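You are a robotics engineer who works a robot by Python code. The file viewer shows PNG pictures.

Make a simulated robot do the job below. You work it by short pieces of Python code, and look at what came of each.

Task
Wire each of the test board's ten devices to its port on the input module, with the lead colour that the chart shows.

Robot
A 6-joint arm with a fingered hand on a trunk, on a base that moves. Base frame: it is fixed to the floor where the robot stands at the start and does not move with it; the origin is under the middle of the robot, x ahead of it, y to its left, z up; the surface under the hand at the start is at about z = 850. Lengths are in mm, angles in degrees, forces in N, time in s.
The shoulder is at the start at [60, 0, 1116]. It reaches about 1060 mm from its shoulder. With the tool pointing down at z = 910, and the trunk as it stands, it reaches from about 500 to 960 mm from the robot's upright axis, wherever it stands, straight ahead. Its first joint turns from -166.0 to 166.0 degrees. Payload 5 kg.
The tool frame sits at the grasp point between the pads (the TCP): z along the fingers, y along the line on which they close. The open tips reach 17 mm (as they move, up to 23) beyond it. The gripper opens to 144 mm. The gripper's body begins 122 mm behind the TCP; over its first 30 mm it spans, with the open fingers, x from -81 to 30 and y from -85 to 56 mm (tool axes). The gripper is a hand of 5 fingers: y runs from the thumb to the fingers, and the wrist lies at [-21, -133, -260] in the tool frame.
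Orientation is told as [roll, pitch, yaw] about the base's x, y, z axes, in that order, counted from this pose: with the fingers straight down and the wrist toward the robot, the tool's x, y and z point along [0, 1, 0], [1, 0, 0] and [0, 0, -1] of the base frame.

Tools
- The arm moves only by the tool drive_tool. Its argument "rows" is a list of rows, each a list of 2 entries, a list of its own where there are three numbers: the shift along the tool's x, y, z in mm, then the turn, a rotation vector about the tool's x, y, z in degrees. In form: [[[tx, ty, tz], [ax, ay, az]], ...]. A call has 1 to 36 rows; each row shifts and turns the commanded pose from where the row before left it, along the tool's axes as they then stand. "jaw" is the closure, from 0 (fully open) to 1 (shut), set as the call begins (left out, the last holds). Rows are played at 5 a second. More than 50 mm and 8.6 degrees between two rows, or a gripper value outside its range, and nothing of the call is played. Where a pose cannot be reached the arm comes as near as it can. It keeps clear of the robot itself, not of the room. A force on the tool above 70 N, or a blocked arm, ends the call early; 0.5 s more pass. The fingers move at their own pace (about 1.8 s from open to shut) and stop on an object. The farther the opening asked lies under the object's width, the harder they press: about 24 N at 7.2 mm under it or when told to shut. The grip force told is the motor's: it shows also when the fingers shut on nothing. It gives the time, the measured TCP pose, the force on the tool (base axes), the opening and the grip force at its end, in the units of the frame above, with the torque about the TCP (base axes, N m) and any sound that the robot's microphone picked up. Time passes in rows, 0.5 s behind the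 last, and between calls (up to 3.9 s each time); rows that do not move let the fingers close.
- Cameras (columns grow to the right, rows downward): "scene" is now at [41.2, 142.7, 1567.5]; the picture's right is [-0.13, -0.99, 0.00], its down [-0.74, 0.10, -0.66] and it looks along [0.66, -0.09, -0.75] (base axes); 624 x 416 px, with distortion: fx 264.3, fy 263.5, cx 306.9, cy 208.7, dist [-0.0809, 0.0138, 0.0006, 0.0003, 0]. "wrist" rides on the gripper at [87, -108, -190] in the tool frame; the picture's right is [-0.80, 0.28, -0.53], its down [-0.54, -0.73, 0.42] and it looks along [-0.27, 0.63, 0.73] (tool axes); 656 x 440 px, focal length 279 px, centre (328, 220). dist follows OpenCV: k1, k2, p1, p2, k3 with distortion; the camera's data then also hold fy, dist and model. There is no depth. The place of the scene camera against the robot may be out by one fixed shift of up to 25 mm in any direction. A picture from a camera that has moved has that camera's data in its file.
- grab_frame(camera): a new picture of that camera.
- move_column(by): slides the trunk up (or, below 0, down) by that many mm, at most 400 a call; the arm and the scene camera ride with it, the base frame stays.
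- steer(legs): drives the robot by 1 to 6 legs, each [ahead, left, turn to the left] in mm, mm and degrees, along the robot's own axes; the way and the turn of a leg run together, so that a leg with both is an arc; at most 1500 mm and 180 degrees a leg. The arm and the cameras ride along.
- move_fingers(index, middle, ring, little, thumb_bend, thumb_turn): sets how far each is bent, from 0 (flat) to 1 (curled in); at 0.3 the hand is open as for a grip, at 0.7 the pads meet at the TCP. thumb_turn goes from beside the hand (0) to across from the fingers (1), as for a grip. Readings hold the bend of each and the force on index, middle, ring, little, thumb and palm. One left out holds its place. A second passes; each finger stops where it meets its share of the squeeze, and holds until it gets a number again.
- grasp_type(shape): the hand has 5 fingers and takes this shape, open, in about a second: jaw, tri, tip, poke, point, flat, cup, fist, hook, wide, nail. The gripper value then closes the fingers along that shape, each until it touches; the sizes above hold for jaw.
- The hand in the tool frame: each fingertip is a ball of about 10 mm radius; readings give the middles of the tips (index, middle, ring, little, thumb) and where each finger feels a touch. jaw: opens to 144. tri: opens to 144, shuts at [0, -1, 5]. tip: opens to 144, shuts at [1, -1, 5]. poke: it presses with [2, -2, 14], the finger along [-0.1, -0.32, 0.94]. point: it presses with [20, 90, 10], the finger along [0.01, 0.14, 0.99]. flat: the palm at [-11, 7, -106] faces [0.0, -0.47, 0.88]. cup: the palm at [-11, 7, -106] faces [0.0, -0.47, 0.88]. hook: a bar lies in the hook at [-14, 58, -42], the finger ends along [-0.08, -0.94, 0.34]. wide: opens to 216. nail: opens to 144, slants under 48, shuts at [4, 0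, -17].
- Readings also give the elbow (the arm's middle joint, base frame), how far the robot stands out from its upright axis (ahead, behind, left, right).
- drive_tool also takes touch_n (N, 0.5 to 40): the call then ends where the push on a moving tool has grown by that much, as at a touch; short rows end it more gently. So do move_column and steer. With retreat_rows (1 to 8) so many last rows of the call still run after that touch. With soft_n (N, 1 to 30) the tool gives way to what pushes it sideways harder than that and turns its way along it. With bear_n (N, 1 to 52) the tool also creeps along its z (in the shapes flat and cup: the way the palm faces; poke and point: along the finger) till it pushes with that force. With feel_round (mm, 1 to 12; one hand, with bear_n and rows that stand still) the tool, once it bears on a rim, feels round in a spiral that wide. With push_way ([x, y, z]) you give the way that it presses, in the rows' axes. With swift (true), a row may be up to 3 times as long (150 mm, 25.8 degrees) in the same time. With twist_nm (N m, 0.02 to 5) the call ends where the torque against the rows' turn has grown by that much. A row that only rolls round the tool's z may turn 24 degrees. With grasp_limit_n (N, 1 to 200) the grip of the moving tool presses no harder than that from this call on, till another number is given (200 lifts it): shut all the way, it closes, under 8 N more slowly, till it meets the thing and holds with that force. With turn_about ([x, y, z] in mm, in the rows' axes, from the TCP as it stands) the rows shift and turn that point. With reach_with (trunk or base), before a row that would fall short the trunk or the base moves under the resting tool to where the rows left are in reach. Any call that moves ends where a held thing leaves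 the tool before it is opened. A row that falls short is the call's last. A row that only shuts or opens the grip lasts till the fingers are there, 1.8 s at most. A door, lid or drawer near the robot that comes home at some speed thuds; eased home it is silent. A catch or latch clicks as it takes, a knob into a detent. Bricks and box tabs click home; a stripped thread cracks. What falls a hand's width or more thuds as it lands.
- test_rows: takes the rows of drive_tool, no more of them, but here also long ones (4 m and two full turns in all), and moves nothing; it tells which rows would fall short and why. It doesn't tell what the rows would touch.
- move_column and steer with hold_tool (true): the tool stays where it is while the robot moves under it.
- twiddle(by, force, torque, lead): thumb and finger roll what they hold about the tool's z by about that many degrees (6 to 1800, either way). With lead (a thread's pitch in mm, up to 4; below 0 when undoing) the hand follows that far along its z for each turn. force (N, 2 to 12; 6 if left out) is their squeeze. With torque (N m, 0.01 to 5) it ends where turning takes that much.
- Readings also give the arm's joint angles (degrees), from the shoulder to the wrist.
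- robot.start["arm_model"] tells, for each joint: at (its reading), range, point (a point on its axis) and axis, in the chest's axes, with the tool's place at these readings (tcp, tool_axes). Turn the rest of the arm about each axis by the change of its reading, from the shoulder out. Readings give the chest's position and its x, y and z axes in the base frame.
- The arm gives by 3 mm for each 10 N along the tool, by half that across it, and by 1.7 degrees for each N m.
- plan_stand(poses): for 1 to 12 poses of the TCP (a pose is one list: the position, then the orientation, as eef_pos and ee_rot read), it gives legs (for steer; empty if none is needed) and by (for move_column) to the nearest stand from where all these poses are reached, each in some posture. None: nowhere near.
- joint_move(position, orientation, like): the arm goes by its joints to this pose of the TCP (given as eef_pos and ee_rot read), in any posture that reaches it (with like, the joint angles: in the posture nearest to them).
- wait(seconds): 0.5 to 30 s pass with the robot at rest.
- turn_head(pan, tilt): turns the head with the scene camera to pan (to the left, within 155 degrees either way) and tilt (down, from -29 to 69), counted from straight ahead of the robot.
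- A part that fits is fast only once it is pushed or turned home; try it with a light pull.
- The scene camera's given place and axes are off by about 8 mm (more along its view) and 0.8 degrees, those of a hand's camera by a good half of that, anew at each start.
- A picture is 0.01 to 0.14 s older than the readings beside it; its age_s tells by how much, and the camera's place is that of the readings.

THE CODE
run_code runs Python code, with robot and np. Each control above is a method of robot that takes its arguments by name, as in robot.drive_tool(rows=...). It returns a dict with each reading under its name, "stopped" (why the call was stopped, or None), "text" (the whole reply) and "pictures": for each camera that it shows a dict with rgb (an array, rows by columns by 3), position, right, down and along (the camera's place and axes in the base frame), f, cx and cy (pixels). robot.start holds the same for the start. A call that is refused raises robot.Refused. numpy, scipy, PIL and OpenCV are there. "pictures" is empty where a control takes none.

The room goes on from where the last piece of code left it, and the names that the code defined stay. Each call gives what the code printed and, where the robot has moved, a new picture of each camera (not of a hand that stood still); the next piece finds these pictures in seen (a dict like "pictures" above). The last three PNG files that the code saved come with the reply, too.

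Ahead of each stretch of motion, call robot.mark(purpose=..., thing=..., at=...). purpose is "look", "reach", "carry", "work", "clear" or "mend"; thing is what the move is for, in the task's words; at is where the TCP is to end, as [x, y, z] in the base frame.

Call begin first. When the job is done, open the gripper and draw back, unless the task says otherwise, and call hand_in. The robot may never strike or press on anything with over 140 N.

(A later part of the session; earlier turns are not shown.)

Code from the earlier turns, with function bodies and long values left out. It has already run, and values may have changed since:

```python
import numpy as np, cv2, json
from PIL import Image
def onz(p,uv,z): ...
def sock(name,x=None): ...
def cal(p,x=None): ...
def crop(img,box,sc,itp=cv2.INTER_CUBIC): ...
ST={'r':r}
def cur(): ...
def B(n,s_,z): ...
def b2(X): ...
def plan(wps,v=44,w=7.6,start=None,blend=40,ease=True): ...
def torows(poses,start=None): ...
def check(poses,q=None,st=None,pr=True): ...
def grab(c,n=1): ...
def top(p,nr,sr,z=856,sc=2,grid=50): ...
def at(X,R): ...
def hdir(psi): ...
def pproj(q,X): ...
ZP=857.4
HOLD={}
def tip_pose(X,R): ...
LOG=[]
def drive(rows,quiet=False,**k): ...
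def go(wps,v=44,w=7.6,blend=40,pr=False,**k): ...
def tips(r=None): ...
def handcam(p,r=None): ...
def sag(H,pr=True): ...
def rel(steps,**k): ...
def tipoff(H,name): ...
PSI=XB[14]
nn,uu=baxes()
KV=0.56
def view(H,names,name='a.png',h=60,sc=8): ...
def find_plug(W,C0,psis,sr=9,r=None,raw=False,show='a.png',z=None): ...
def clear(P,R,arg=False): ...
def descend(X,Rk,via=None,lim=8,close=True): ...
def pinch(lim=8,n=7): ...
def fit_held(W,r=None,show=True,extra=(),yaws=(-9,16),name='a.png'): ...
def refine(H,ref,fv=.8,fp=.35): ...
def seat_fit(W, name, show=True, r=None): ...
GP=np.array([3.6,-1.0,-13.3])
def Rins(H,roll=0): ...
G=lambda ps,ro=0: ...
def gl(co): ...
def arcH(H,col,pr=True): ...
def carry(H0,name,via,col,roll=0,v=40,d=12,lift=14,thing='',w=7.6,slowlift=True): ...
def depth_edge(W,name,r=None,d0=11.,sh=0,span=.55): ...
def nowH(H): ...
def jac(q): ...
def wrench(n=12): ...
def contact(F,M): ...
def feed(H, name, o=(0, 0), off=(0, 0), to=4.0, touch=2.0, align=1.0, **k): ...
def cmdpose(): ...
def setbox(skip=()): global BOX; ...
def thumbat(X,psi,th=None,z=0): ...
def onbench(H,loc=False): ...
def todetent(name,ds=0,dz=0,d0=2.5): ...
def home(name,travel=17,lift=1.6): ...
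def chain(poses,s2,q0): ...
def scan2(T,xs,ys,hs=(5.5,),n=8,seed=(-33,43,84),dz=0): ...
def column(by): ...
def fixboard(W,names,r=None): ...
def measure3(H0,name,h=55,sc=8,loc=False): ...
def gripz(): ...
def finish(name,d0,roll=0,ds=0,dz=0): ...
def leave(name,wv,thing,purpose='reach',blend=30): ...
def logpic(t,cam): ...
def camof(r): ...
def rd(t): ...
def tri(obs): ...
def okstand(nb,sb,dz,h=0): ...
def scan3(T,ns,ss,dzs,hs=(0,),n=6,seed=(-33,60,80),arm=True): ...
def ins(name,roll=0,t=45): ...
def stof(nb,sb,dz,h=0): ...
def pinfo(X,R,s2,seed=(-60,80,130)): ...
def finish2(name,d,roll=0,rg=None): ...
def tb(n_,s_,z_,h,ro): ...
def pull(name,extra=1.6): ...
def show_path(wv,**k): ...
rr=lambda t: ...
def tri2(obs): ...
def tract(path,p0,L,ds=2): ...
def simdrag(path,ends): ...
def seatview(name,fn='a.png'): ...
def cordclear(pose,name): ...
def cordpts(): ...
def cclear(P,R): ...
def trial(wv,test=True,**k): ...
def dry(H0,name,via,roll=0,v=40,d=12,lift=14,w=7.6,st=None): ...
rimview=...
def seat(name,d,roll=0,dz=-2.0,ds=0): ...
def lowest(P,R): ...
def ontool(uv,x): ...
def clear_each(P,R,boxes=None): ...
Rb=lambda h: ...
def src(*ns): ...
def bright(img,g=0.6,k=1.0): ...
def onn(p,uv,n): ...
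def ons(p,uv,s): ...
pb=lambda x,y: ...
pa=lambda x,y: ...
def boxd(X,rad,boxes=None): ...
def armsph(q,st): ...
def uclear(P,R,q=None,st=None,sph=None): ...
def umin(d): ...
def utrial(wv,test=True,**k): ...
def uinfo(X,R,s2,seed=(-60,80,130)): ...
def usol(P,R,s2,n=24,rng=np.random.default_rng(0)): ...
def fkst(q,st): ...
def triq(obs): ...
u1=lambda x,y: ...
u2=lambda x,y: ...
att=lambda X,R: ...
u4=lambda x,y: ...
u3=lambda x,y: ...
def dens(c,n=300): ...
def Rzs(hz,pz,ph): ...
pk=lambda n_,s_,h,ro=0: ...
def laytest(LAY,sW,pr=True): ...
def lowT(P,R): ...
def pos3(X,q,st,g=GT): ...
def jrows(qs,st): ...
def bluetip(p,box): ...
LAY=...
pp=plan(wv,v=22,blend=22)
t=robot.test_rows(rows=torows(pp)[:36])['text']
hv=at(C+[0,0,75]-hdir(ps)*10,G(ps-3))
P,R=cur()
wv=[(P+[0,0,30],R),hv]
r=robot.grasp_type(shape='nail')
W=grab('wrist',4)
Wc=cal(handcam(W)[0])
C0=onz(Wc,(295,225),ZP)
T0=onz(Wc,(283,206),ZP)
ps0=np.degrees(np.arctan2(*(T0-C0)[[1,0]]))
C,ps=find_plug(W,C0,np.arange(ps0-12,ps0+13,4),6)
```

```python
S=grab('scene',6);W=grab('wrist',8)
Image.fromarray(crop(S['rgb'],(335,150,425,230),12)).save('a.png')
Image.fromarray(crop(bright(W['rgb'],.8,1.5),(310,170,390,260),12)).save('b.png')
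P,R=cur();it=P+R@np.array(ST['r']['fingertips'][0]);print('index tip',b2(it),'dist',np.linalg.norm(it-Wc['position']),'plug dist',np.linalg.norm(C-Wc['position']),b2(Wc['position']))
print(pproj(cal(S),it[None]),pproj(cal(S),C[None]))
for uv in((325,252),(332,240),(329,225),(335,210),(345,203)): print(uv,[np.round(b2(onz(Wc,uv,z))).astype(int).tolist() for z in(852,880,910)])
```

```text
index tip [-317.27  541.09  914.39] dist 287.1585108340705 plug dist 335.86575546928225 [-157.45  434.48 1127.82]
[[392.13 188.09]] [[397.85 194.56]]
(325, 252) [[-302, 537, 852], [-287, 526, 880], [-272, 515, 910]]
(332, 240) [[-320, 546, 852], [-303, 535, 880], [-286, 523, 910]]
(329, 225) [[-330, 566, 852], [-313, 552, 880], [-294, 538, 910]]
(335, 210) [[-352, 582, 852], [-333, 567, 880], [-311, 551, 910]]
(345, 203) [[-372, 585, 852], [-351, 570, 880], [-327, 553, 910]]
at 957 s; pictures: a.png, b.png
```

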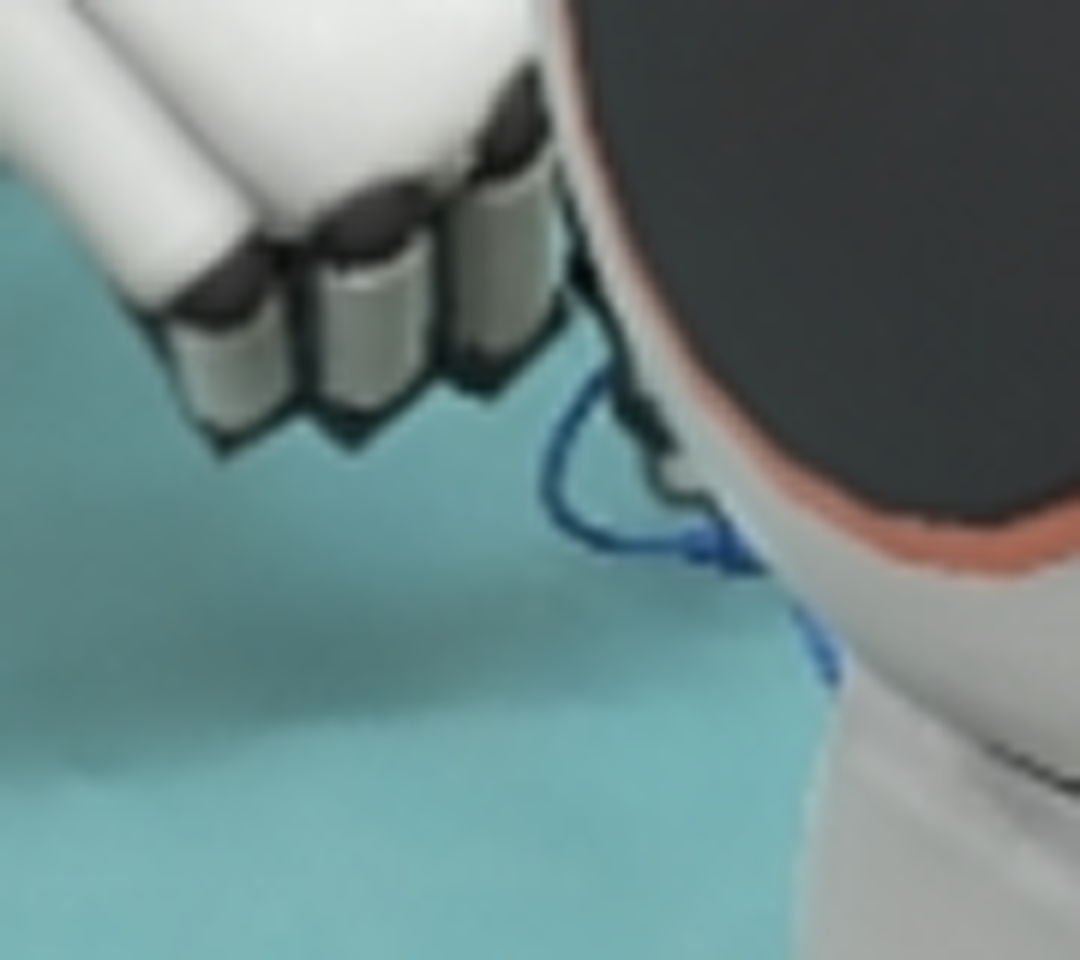

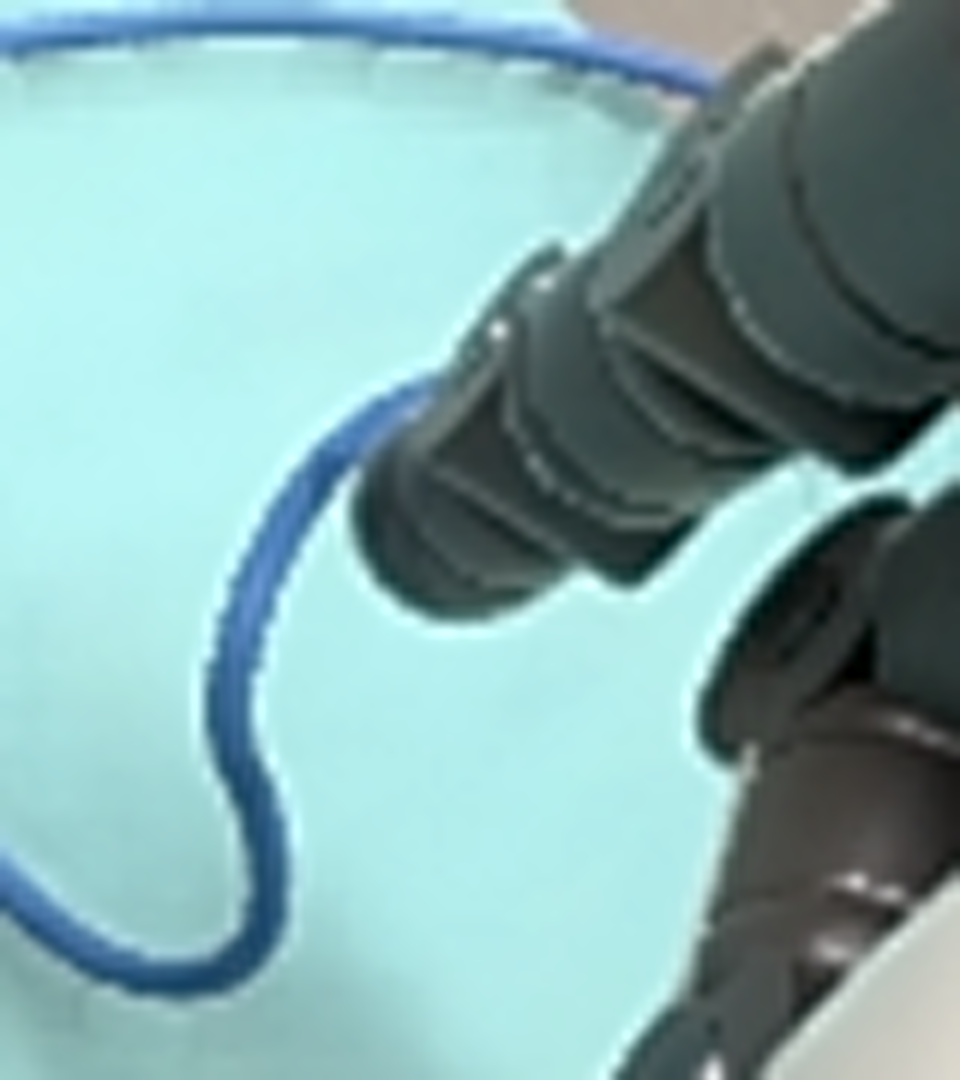

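```python
Sc=cal(S);cs=dens(np.array([(690,548),(630,547),(575,530),(549,485),(562,435),(590,392),(610,370)],float))/12+[335-.5,150-.5]
for a in[(20,880),(100,955),(190,980),(260,930),(255,810),(228,700),(255,590),(320,480),(380,415),(435,392)]:
    uv=(310+a[0]/12-.5,170+a[1]/12-.5);best=[]
    for z in np.arange(851,950,1.):
        X=onz(Wc,uv,z);best.append((np.linalg.norm(cs-pproj(Sc,X[None])[0],axis=1).min(),z,X))
    e,z,X=min(best,key=lambda o:o[0]);print(a,np.round(b2(X)),round(e,2),'to index tip %.0f'%np.linalg.norm(X-it))
```

```text
(20, 880) [-275.  537.  893.] 0.12 to index tip 48
(100, 955) [-280.  531.  885.] 0.01 to index tip 48
(190, 980) [-289.  527.  879.] 0.24 to index tip 47
(260, 930) [-292.  525.  889.] 0.06 to index tip 39
(255, 810) [-290.  528.  905.] 0.05 to index tip 32
(228, 700) [-310.  550.  880.] 0.05 to index tip 36
(255, 590) [-315.  555.  888.] 2.46 to index tip 30
(320, 480) [-321.  556.  899.] 5.4 to index tip 22
(380, 415) [-302.  539.  937.] 6.74 to index tip 27
(435, 392) [-305.  537.  940.] 6.77 to index tip 29
at 957 s; pictures: none, as the robot has not moved
```

```python
Rk=G(ps-3);P,R=cur()
wv=[at((P+R@GP)*.55+C*.45+[0,0,52],G(-66)),at(C+[0,0,62]+hdir(ps)*8,Rk),at(C+[0,0,36]+hdir(ps)*4,Rk)];print([np.round(b2(w[0]+w[1]@GP)) for w in wv]);t=trial(wv,blend=25,v=26)
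robot.mark(purpose='reach',thing='blue lead, first plug (for port 10)',at=at(C,Rk)[0].tolist())
r=go(wv,blend=25,v=26,jaw=0.82);W=grab('wrist',3);C,ps=find_plug(W,C,np.arange(ps-30,ps+31,5),16);print(r['joint angles'])
```

```text
[array([-270.,  532.,  950.]), array([-291.,  591.,  919.]), array([-291.,  587.,  893.])]
n 8 end q [6.0, 24.0, 90.0, -68.0, 132.0, 139.0] max err 0.0 min sv 0.27 max dq 4.9 qmin [-10.0, 13.0, 88.0, -75.0, 122.0, 126.0] qmax [6.0, 24.0, 98.0, -68.0, 137.0, 139.0]
clear [150, 142, 137, 136, 128, 111, 94, 88] 
cord [84, 84, 86, 90, 96, 104, 86, 78] 
dq [2, 4, 4, 3, 3, 3, 4, 2]
every row is in reach

t 961.5 rot [21.8, -0.1, -179.9] F [0.5, -0.2, -0.2] Fm None M [0.0, -0.01, 0.01] w 29.1 g 4.6 ff [0.0, 0.1] stop  []
plug [-292.69  584.5   857.4 ] psi -120.9 score 0.53
[6.0, 23.4, 0.0, 89.2, -68.2, 133.3, 137.8]
at 961 s; pictures: scene, wrist, a.png
```

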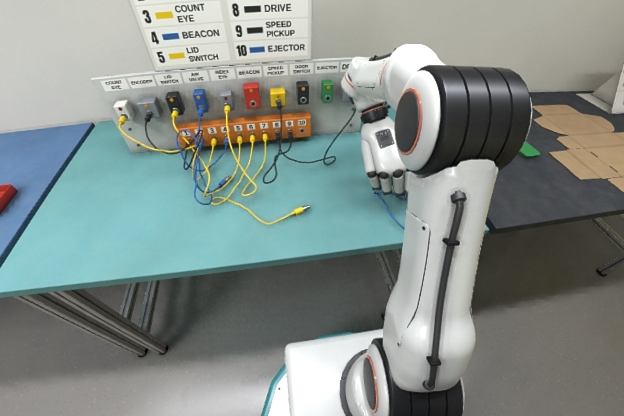

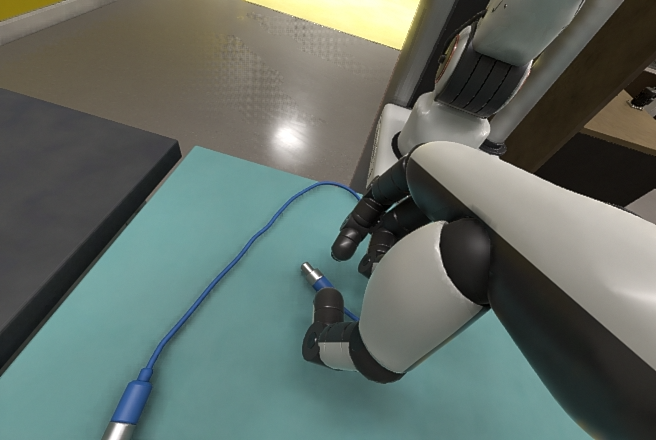

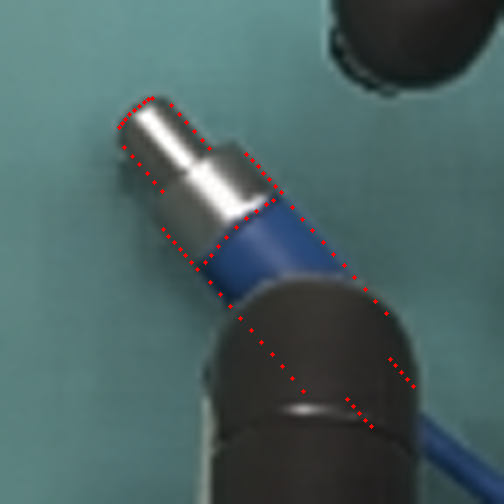

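```python
Rk=G(ps-1);wv=[at(C+[0,0,22]+hdir(ps)*2,Rk)];t=trial(wv,v=12)
if 'every row' in t['text']:
    r=go(wv,v=12);W=grab('wrist',3);C,ps=find_plug(W,C,np.arange(ps-30,ps+31,5),12);print(r['joint angles'],r['finger forces'])
```

```text
n 6 end q [14.0, 32.0, 79.0, -60.0, 144.0, 153.0] max err 0.0 min sv 0.22 max dq 3.6 qmin [7.0, 25.0, 79.0, -68.0, 135.0, 139.0] qmax [14.0, 32.0, 88.0, -60.0, 144.0, 153.0]
clear [83, 74, 68, 65, 67, 68] 
cord [75, 68, 65, 64, 66, 69] 
dq [1, 3, 2, 3, 3, 1]
every row is in reach

t 963.2 rot [22.1, 0.2, 148.3] F [0.6, 0.3, 0.3] Fm None M [0.04, -0.06, -0.02] w 24.6 g 0.0 ff [0.0, 0.0] stop  []
plug [-292.25  585.32  857.4 ] psi -120.9 score 0.60
[13.9, 31.3, 0.0, 79.9, -60.0, 143.9, 152.7] [0.0, 0.0, 0.1, 0.0, 0.0, 0.0]
at 963 s; pictures: scene, wrist, a.png
```

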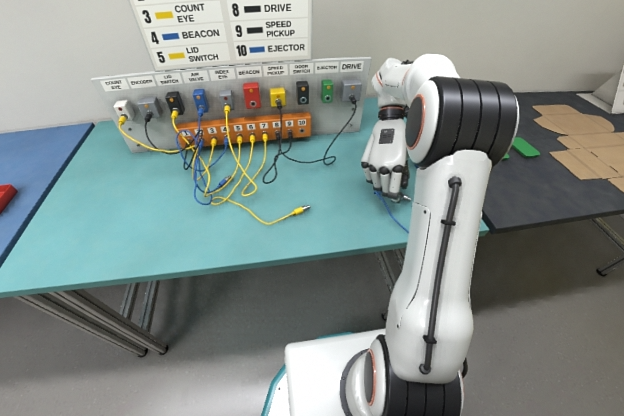

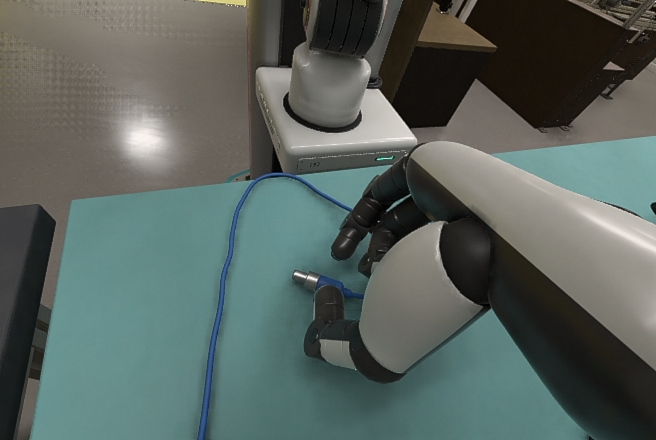

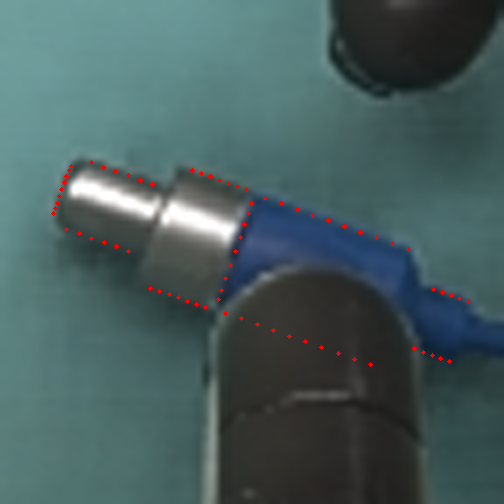

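```python
descend(C,G(ps-3),close=False);r=pinch(13,7);W=grab('wrist',4);H0=onbench(fit_held(W));S=grab('scene',3);Image.fromarray(crop(S['rgb'],(335,150,435,250),9)).save('b.png')
```

```text
t 965.5 rot [21.9, -0.1, 145.9] F [0.3, -0.2, 0.5] Fm None M [-0.02, 0.0, -0.02] w 24.6 g 0.0 ff [0.0, 0.1] stop stopped in row 4: the force on the tool changed by as much as was aske []
TCP [-293.24  584.68  844.5 ] tipsB [-310.55  568.77  859.54] [-272.46  597.08  861.22] touch [] B
t 968.6 rot [21.9, 0.0, 145.9] F [-1.3, -0.3, 3.0] Fm [-0.59, -0.29, 3.24] M [-0.01, 0.01, -0.01] w 6.3 g 12.7 ff [12.4, 12.6] stop  []
TCP [-293.72  585.54  842.8 ] tipsB [-302.49  577.31  857.9 ] [-278.14  593.19  861.03] touch [[3.9, 5.1, -13.7], [3.5, -9.3, -14.3]] B [-296.71  581.14  856.97] [-285.21  589.83  857.37]
held: fwd 7.5 left 2.03 yaw 8.7 (tip left 7.00) score 0.53
on bench: dv 0.15 pit 0.13
at 969 s; pictures: scene, wrist, a.png, b.png
```

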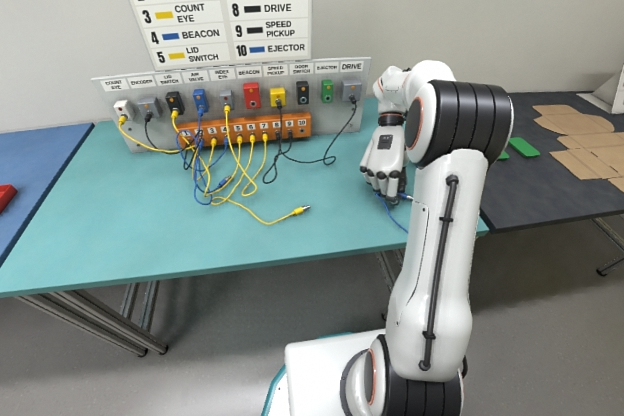

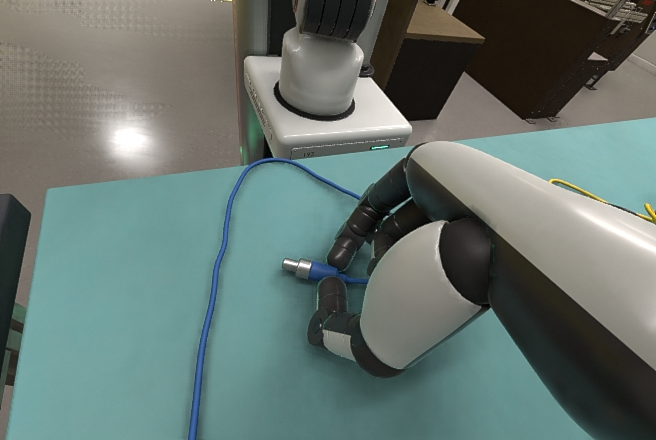

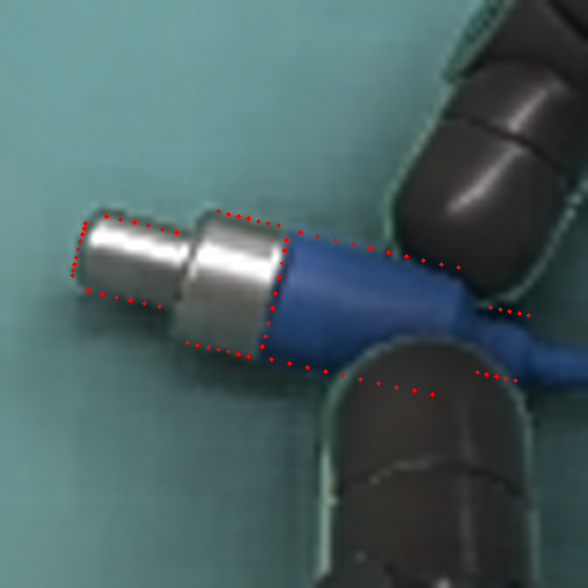

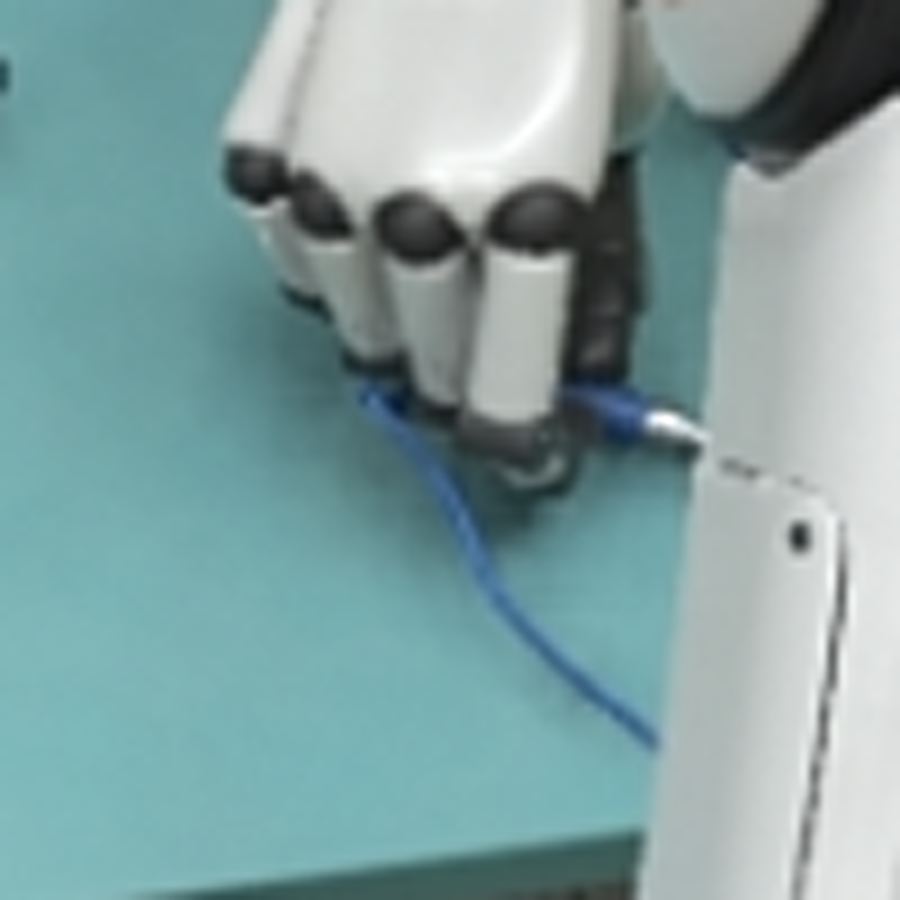

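```python
setbox();via=[(B(-300,560,905),G(PSI-85,4)),(B(-230,440,925),G(PSI-35,14)),(B(-165,362,925),G(PSI-8,22))]
ok=dry(H0,'p10',via,roll=22,d=11);print(ok)
Ri=Rins(H0,22);pe=tip_pose(sock('p10')+nn*11.4,Ri);print(clear_each(*pe) if False else clear(*pe,arg=True))
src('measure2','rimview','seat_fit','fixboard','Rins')
```

```text
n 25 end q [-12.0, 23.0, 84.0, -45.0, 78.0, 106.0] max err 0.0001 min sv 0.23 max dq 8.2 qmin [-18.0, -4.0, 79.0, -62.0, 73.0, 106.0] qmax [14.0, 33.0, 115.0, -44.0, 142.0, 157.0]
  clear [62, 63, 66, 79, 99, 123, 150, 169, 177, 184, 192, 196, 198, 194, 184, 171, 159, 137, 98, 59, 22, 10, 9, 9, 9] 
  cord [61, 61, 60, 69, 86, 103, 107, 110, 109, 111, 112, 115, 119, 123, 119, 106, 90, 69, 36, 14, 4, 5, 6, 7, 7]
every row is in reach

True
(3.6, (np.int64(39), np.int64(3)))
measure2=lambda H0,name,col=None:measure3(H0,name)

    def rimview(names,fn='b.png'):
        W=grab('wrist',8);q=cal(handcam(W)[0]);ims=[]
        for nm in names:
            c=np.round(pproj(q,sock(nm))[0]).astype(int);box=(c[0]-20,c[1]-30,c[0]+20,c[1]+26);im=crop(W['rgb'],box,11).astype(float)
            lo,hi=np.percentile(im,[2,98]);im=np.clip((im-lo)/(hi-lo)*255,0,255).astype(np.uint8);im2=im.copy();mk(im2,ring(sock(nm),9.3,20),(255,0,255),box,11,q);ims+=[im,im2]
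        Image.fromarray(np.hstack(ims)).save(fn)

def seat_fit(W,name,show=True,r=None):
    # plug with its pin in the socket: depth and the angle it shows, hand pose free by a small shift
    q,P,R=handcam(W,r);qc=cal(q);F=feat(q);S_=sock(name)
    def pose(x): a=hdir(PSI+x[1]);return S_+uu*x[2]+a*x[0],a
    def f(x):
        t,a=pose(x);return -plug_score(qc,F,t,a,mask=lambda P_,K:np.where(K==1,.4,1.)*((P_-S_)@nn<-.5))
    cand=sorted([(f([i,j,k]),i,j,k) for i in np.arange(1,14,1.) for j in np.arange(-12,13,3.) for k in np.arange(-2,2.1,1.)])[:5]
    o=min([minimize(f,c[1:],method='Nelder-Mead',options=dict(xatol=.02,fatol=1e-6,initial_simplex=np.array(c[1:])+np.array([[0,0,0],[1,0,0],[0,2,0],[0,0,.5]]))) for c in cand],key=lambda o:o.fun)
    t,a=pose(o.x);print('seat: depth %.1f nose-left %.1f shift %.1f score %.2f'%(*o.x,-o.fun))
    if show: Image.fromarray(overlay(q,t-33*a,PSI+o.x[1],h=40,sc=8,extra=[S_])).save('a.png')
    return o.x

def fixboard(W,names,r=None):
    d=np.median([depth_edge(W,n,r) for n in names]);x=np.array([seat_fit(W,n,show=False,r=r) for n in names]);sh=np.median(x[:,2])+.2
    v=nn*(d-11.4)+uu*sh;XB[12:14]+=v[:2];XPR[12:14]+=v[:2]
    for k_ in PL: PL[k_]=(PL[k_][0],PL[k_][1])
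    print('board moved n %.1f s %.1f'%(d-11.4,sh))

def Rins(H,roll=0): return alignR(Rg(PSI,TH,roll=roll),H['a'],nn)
at 969 s; pictures: scene, wrist
```

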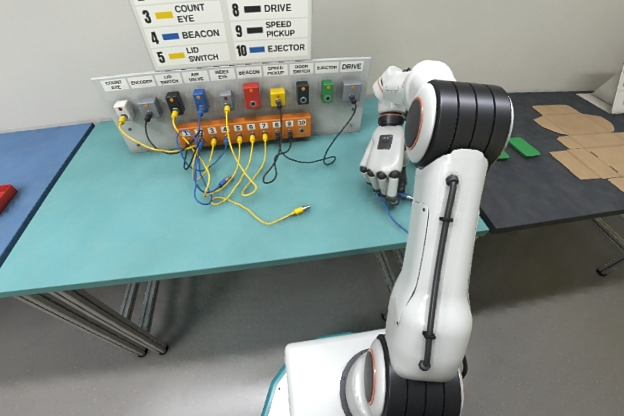

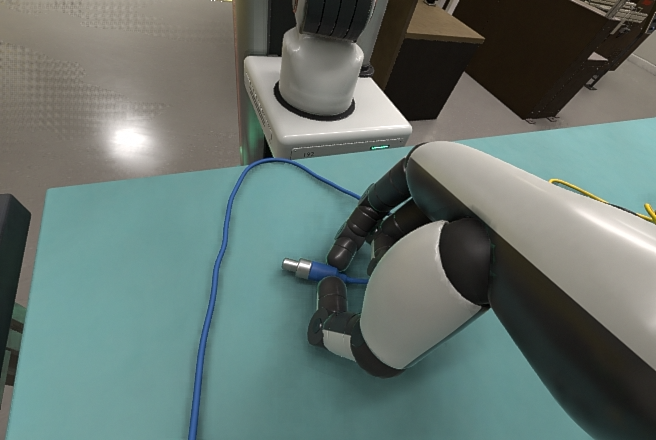

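```python
H1=carry(H0,'p10',via,'b',roll=22,thing='blue lead, first plug to port 10',d=11);print(ST['r']['finger forces'])
W=H1['W']
for nm in('p9','p8','p7'):
    print(nm,depth_edge(W,nm),end=' ');seat_fit(W,nm,show=False)
rimview(['p10','d9','d8'])
```

```text
n 25 end q [-12.0, 23.0, 84.0, -45.0, 78.0, 106.0] max err 0.0001 min sv 0.23 max dq 8.2 qmin [-18.0, -4.0, 79.0, -62.0, 73.0, 106.0] qmax [14.0, 33.0, 115.0, -44.0, 142.0, 157.0]
clearance 8.8
t 973.9 rot [18.6, 21.6, -93.8] F [0.2, 0.4, 0.8] Fm None M [-0.04, 0.0, 0.01] w 5.7 g 12.7 ff [10.8, 11.2] stop  []
TCP [-50.89 357.51 883.7 ] tipsB [-53.46 374.03 893.34] [-52.36 348.23 907.05] touch [[3.5, 5.3, -14.1], [3.3, -8.9, -15.5]] B [-53.68 367.45 895.21] [-52.29 354.77 901.61]
held: fwd 7.4 left 3.35 yaw 6.0 (tip left 6.79) score 0.57
dv -2.26 pit 0.13 tip [-11.18   1.02  -1.22] w 5.7
reading-aim [-0.59  1.03  1.95]
[10.8, 0.1, 0.0, 0.0, 11.2, 0.0]
p9 12.3 seat: depth 12.3 nose-left -1.4 shift -0.2 score 0.33
p8 12.8 seat: depth 12.8 nose-left 1.1 shift -0.0 score 0.34
p7 14.4 seat: depth -0.9 nose-left 6.6 shift 6.3 score 0.10
at 974 s; pictures: scene, wrist, a.png
```

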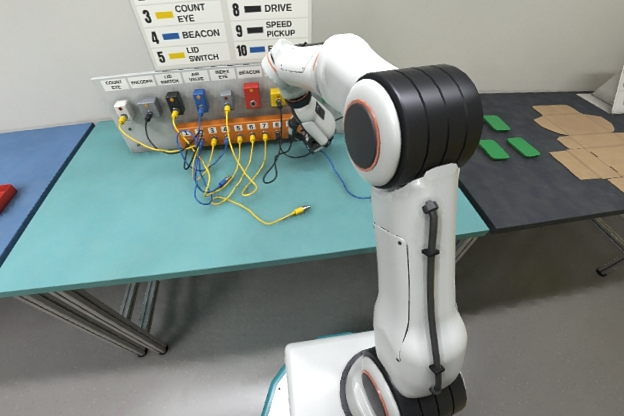

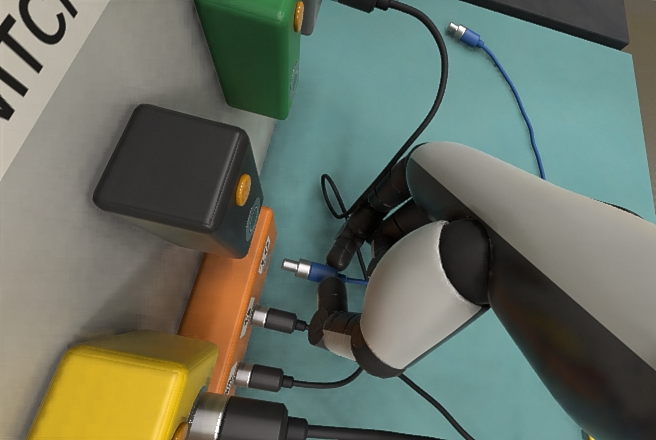

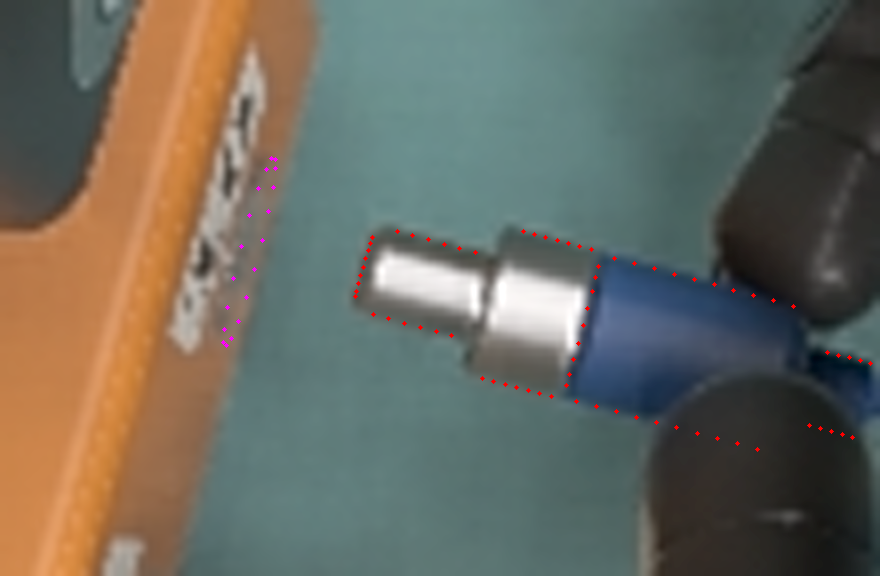

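```python
fixboard(W,['p9','p8'])
d=feed(H1,'p10',o=(0.5,1.58),off=(0,0),to=5.3,touch=2.6);print(ST['r'].get('heard'))
```

```text
seat: depth 12.3 nose-left -1.4 shift -0.2 score 0.33
seat: depth 12.8 nose-left 1.1 shift -0.0 score 0.34
board moved n 1.2 s 0.1
t 976.4 rot [19.1, 22.0, -91.6] F [-0.5, -0.3, -0.6] Fm None M [-0.01, 0.02, 0.0] w 5.7 g 13.8 ff [11.1, 11.4] stop stopped in row 9: the force on the tool changed by as much as was aske []
rows 11 tip [ 0.09 -1.32  0.6 ] edge depth -0.3
TCP [-39.94 355.83 884.  ] tipsB [-42.01 372.49 893.52] [-41.95 346.75 907.39] touch [[3.8, 4.7, -14.0], [3.2, -9.0, -15.0]] B [-42.1  365.42 895.66] [-41.49 352.98 901.48]
held: fwd 7.3 left 3.40 yaw 6.4 (tip left 7.07) score 0.53
None
at 976 s; pictures: scene, wrist, a.png
```

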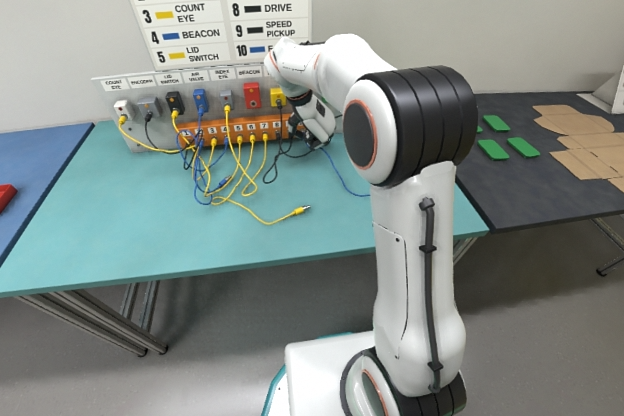

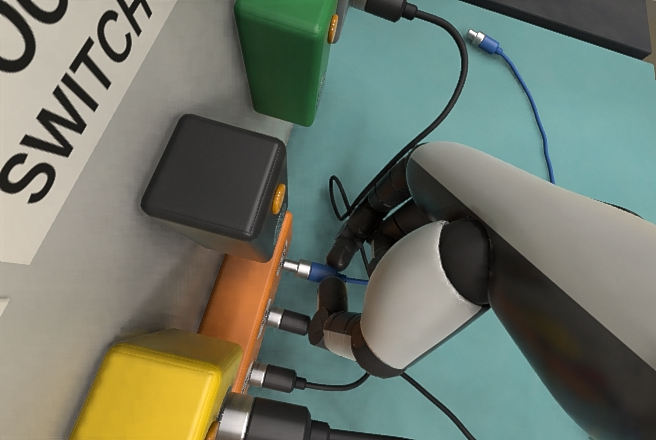

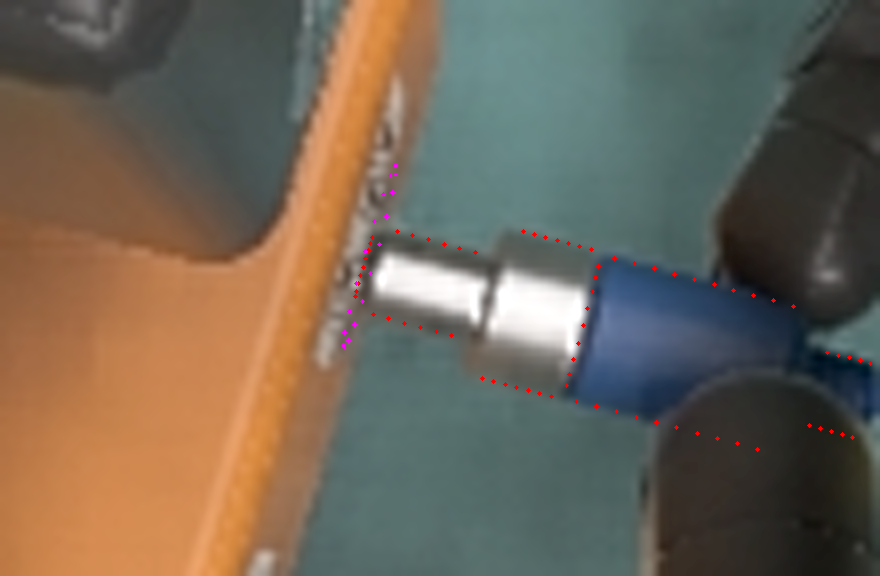

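```python
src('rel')
r=rel([(0,.6,-.2),(.5,.5,-.2)]+[(1,0,0)]*5,touch_n=4);G_=nowH(H1);d=depth_edge(G_['W'],'p10',d0=3);print('tip',tipoff(G_,'p10'),'edge',d);fit_held(G_['W'],show=False,yaws=(-12,14));view(G_,['p10'],h=55);tips()
```

```text
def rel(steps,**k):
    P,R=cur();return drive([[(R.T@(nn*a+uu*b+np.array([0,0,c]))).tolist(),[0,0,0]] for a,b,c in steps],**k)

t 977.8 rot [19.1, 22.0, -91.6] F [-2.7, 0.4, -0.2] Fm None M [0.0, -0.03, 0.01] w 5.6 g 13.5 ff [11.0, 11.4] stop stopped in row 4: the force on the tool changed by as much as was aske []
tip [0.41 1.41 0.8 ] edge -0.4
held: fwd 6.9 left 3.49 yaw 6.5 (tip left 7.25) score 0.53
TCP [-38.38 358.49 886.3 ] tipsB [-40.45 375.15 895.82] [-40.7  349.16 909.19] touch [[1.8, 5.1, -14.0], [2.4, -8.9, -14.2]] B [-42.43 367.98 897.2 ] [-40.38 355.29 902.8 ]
at 978 s; pictures: scene, wrist, a.png
```

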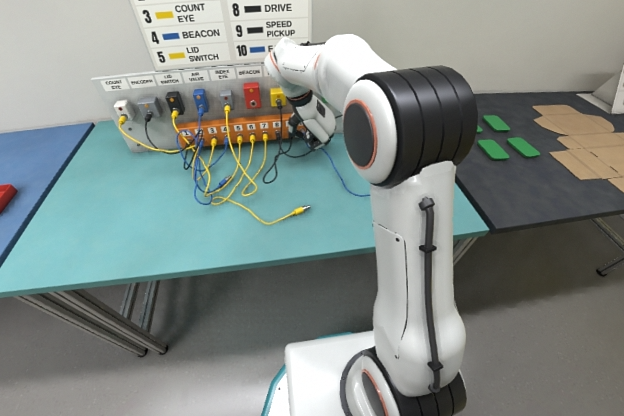

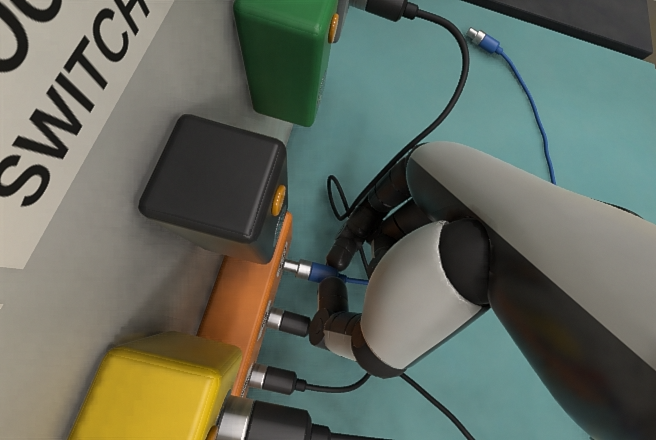

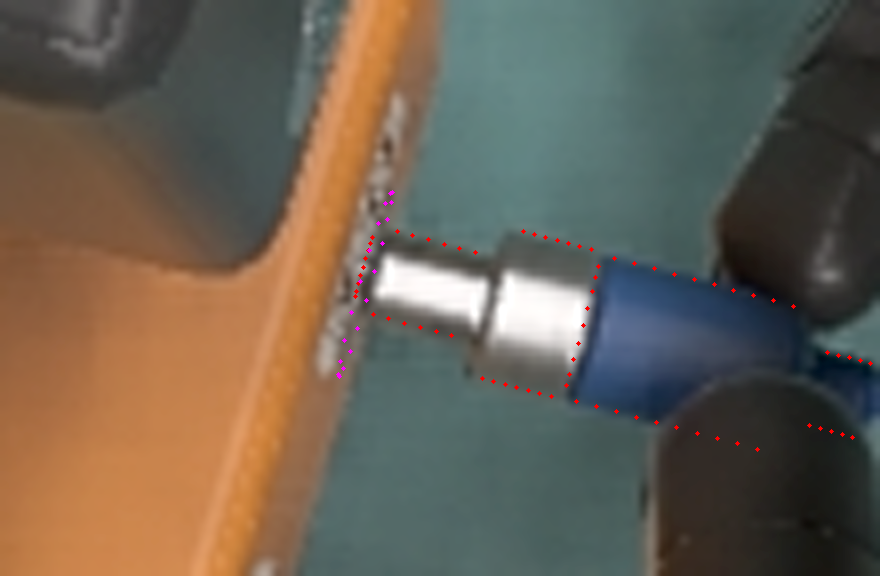

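```python
S=grab('scene',12);Sc=cal(S);c=np.round(pproj(Sc,sock('p10')[None])[0]).astype(int);box=(c[0]-30,c[1]-20,c[0]+25,c[1]+28)
im=crop(bright(S['rgb'],.8,1.2),box,18);Image.fromarray(im).save('b.png')
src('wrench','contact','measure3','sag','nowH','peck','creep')
```

```text
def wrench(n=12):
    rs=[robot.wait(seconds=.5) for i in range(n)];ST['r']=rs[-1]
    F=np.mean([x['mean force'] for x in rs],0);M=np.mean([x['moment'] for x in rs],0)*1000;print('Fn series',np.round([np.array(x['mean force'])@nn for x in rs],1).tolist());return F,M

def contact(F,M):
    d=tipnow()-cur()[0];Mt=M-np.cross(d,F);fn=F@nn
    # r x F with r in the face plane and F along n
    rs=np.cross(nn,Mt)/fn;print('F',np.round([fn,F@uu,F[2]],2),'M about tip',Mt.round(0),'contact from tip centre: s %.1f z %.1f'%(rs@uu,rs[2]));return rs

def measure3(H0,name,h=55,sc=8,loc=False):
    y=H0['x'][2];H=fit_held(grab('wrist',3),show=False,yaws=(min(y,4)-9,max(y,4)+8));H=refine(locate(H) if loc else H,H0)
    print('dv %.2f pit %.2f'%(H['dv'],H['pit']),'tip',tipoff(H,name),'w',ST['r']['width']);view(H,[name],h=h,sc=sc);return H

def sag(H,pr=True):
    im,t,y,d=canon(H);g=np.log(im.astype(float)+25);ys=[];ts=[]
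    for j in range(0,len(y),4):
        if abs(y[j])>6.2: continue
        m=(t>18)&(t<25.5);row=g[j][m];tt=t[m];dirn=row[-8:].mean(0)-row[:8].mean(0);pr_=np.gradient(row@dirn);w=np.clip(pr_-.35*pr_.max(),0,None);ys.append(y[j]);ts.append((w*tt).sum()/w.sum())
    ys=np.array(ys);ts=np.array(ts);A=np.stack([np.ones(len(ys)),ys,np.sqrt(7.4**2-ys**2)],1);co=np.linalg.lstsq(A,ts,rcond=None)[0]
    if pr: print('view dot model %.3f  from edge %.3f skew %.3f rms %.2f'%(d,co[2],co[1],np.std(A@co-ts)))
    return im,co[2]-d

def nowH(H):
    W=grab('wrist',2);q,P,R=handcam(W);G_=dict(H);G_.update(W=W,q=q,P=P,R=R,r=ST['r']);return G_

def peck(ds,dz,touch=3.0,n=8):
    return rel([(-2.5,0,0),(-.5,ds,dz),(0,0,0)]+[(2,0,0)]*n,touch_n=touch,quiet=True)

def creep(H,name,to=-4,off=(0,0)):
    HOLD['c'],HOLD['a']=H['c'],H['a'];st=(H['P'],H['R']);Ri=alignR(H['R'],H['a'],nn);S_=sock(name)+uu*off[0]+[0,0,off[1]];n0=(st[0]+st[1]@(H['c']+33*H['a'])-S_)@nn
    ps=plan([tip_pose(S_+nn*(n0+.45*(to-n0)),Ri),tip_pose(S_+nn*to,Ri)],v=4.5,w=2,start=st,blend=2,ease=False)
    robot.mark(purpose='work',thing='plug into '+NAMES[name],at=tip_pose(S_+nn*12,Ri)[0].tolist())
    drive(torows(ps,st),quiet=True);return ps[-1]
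at 978 s; pictures: b.png
```

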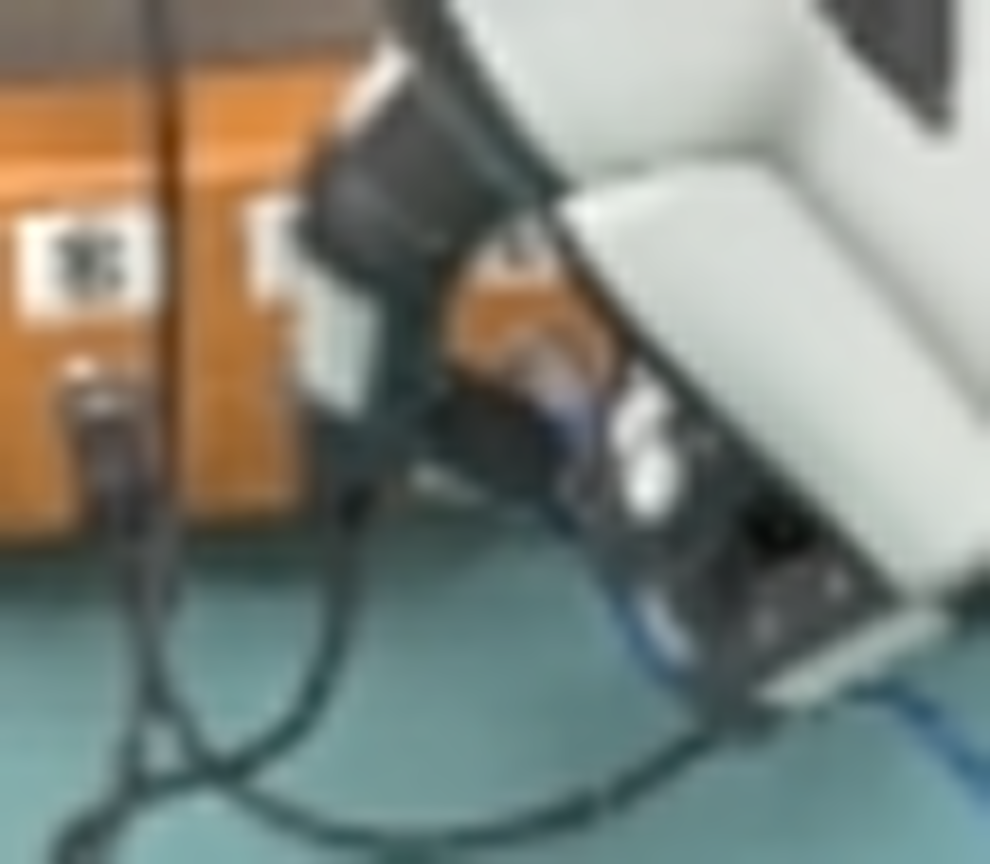

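```python
HOLD['c'],HOLD['a']=H1['c'],H1['a']
F,M=wrench(16);rs=contact(F,M)
W=grab('wrist',12);H2=refine(fit_held(W,show=False,yaws=(-5,14)),H0);print('dv %.2f pit %.2f'%(H2['dv'],H2['pit']),tipoff(H2,'p10'))
im,s1=sag(H2);im0,s0_=sag(H0);print(s1,s0_)
try: arcH(H2,'b');arcH(H0,'b')
except Exception as e: print(e)
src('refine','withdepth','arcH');print(KV)
print([np.round(b2(np.array(x[3]['eef_pos'])),1).tolist() for x in LOG[-3:]],np.round(b2(cur()[0]),1),np.round(b2(cmdpose()[0]),1))
```

```text
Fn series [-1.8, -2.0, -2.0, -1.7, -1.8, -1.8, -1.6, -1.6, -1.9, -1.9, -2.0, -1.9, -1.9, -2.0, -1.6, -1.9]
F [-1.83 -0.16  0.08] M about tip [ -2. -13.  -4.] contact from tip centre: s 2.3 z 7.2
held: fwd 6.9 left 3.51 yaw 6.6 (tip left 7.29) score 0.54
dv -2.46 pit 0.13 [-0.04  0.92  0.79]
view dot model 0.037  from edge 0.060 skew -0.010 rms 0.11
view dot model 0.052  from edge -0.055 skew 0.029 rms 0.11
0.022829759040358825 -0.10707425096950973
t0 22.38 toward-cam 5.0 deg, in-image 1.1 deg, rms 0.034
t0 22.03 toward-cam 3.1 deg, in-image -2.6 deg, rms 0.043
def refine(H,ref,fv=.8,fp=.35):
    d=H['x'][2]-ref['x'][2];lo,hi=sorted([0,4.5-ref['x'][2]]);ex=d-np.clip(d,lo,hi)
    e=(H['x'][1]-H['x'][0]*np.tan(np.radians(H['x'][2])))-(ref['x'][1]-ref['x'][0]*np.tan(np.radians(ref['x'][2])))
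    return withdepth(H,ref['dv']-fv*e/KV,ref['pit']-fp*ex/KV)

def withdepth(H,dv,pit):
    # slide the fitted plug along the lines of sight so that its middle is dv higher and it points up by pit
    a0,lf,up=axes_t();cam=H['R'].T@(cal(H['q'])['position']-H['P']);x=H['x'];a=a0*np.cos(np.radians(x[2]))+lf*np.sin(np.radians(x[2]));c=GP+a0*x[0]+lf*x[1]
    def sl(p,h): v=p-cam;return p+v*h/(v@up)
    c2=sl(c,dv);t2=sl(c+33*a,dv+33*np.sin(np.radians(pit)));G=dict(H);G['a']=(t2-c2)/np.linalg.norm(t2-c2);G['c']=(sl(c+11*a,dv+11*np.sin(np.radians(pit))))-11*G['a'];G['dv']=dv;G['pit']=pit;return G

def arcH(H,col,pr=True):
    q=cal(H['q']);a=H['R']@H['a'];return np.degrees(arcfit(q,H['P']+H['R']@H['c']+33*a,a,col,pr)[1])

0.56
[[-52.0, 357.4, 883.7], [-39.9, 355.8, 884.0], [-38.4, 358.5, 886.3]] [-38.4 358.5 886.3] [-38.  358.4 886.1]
at 986 s; pictures: scene, wrist
```

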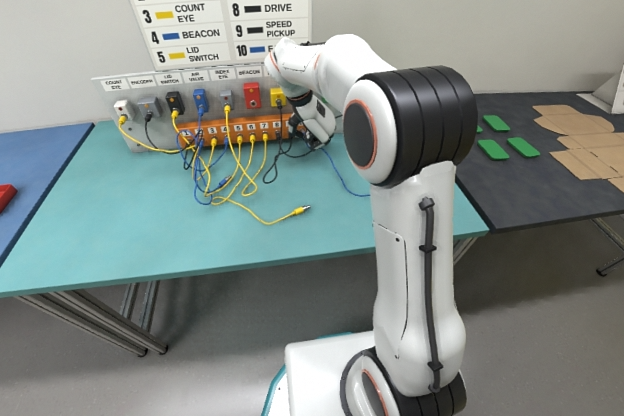

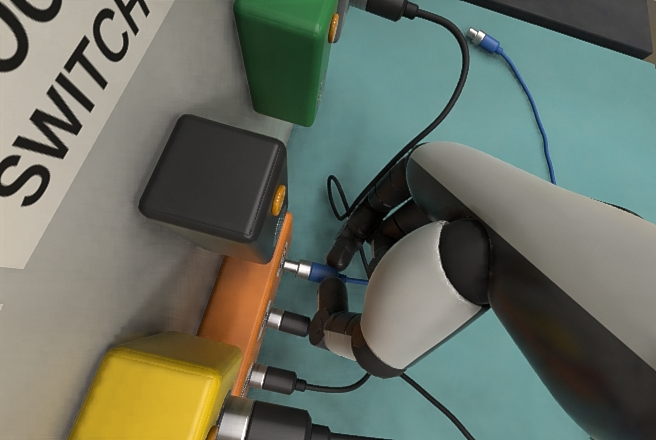

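```python
r=rel([(-1.8,0,-.4),(-.2,-.6,-1.9),(.6,0,0)]+[(1.2,0,0)]*6,touch_n=3.5);G_=nowH(H2);d=depth_edge(G_['W'],'p10',d0=3);print('tip',tipoff(G_,'p10'),'edge',d);fit_held(G_['W'],show=False,yaws=(-12,14));view(G_,['p10'],h=55);tips()
```

```text
t 988.3 rot [19.1, 22.0, -91.5] F [2.6, 1.0, -0.1] Fm None M [-0.01, 0.05, -0.03] w 5.4 g 12.8 ff [10.9, 11.3] stop stopped in row 9: the force on the tool changed by as much as was aske []
tip [ 3.06 -0.2  -2.11] edge 3.7
held: fwd 7.9 left 3.61 yaw 6.5 (tip left 7.37) score 0.55
TCP [-35.78 357.53 882.2 ] tipsB [-37.82 374.19 891.72] [-37.54 349.19 905.21] touch [[3.5, 4.8, -14.1], [4.1, -9.3, -14.0]] B [-38.25 367.17 893.82] [-36.1  354.3  899.19]
at 988 s; pictures: scene, wrist, a.png
```

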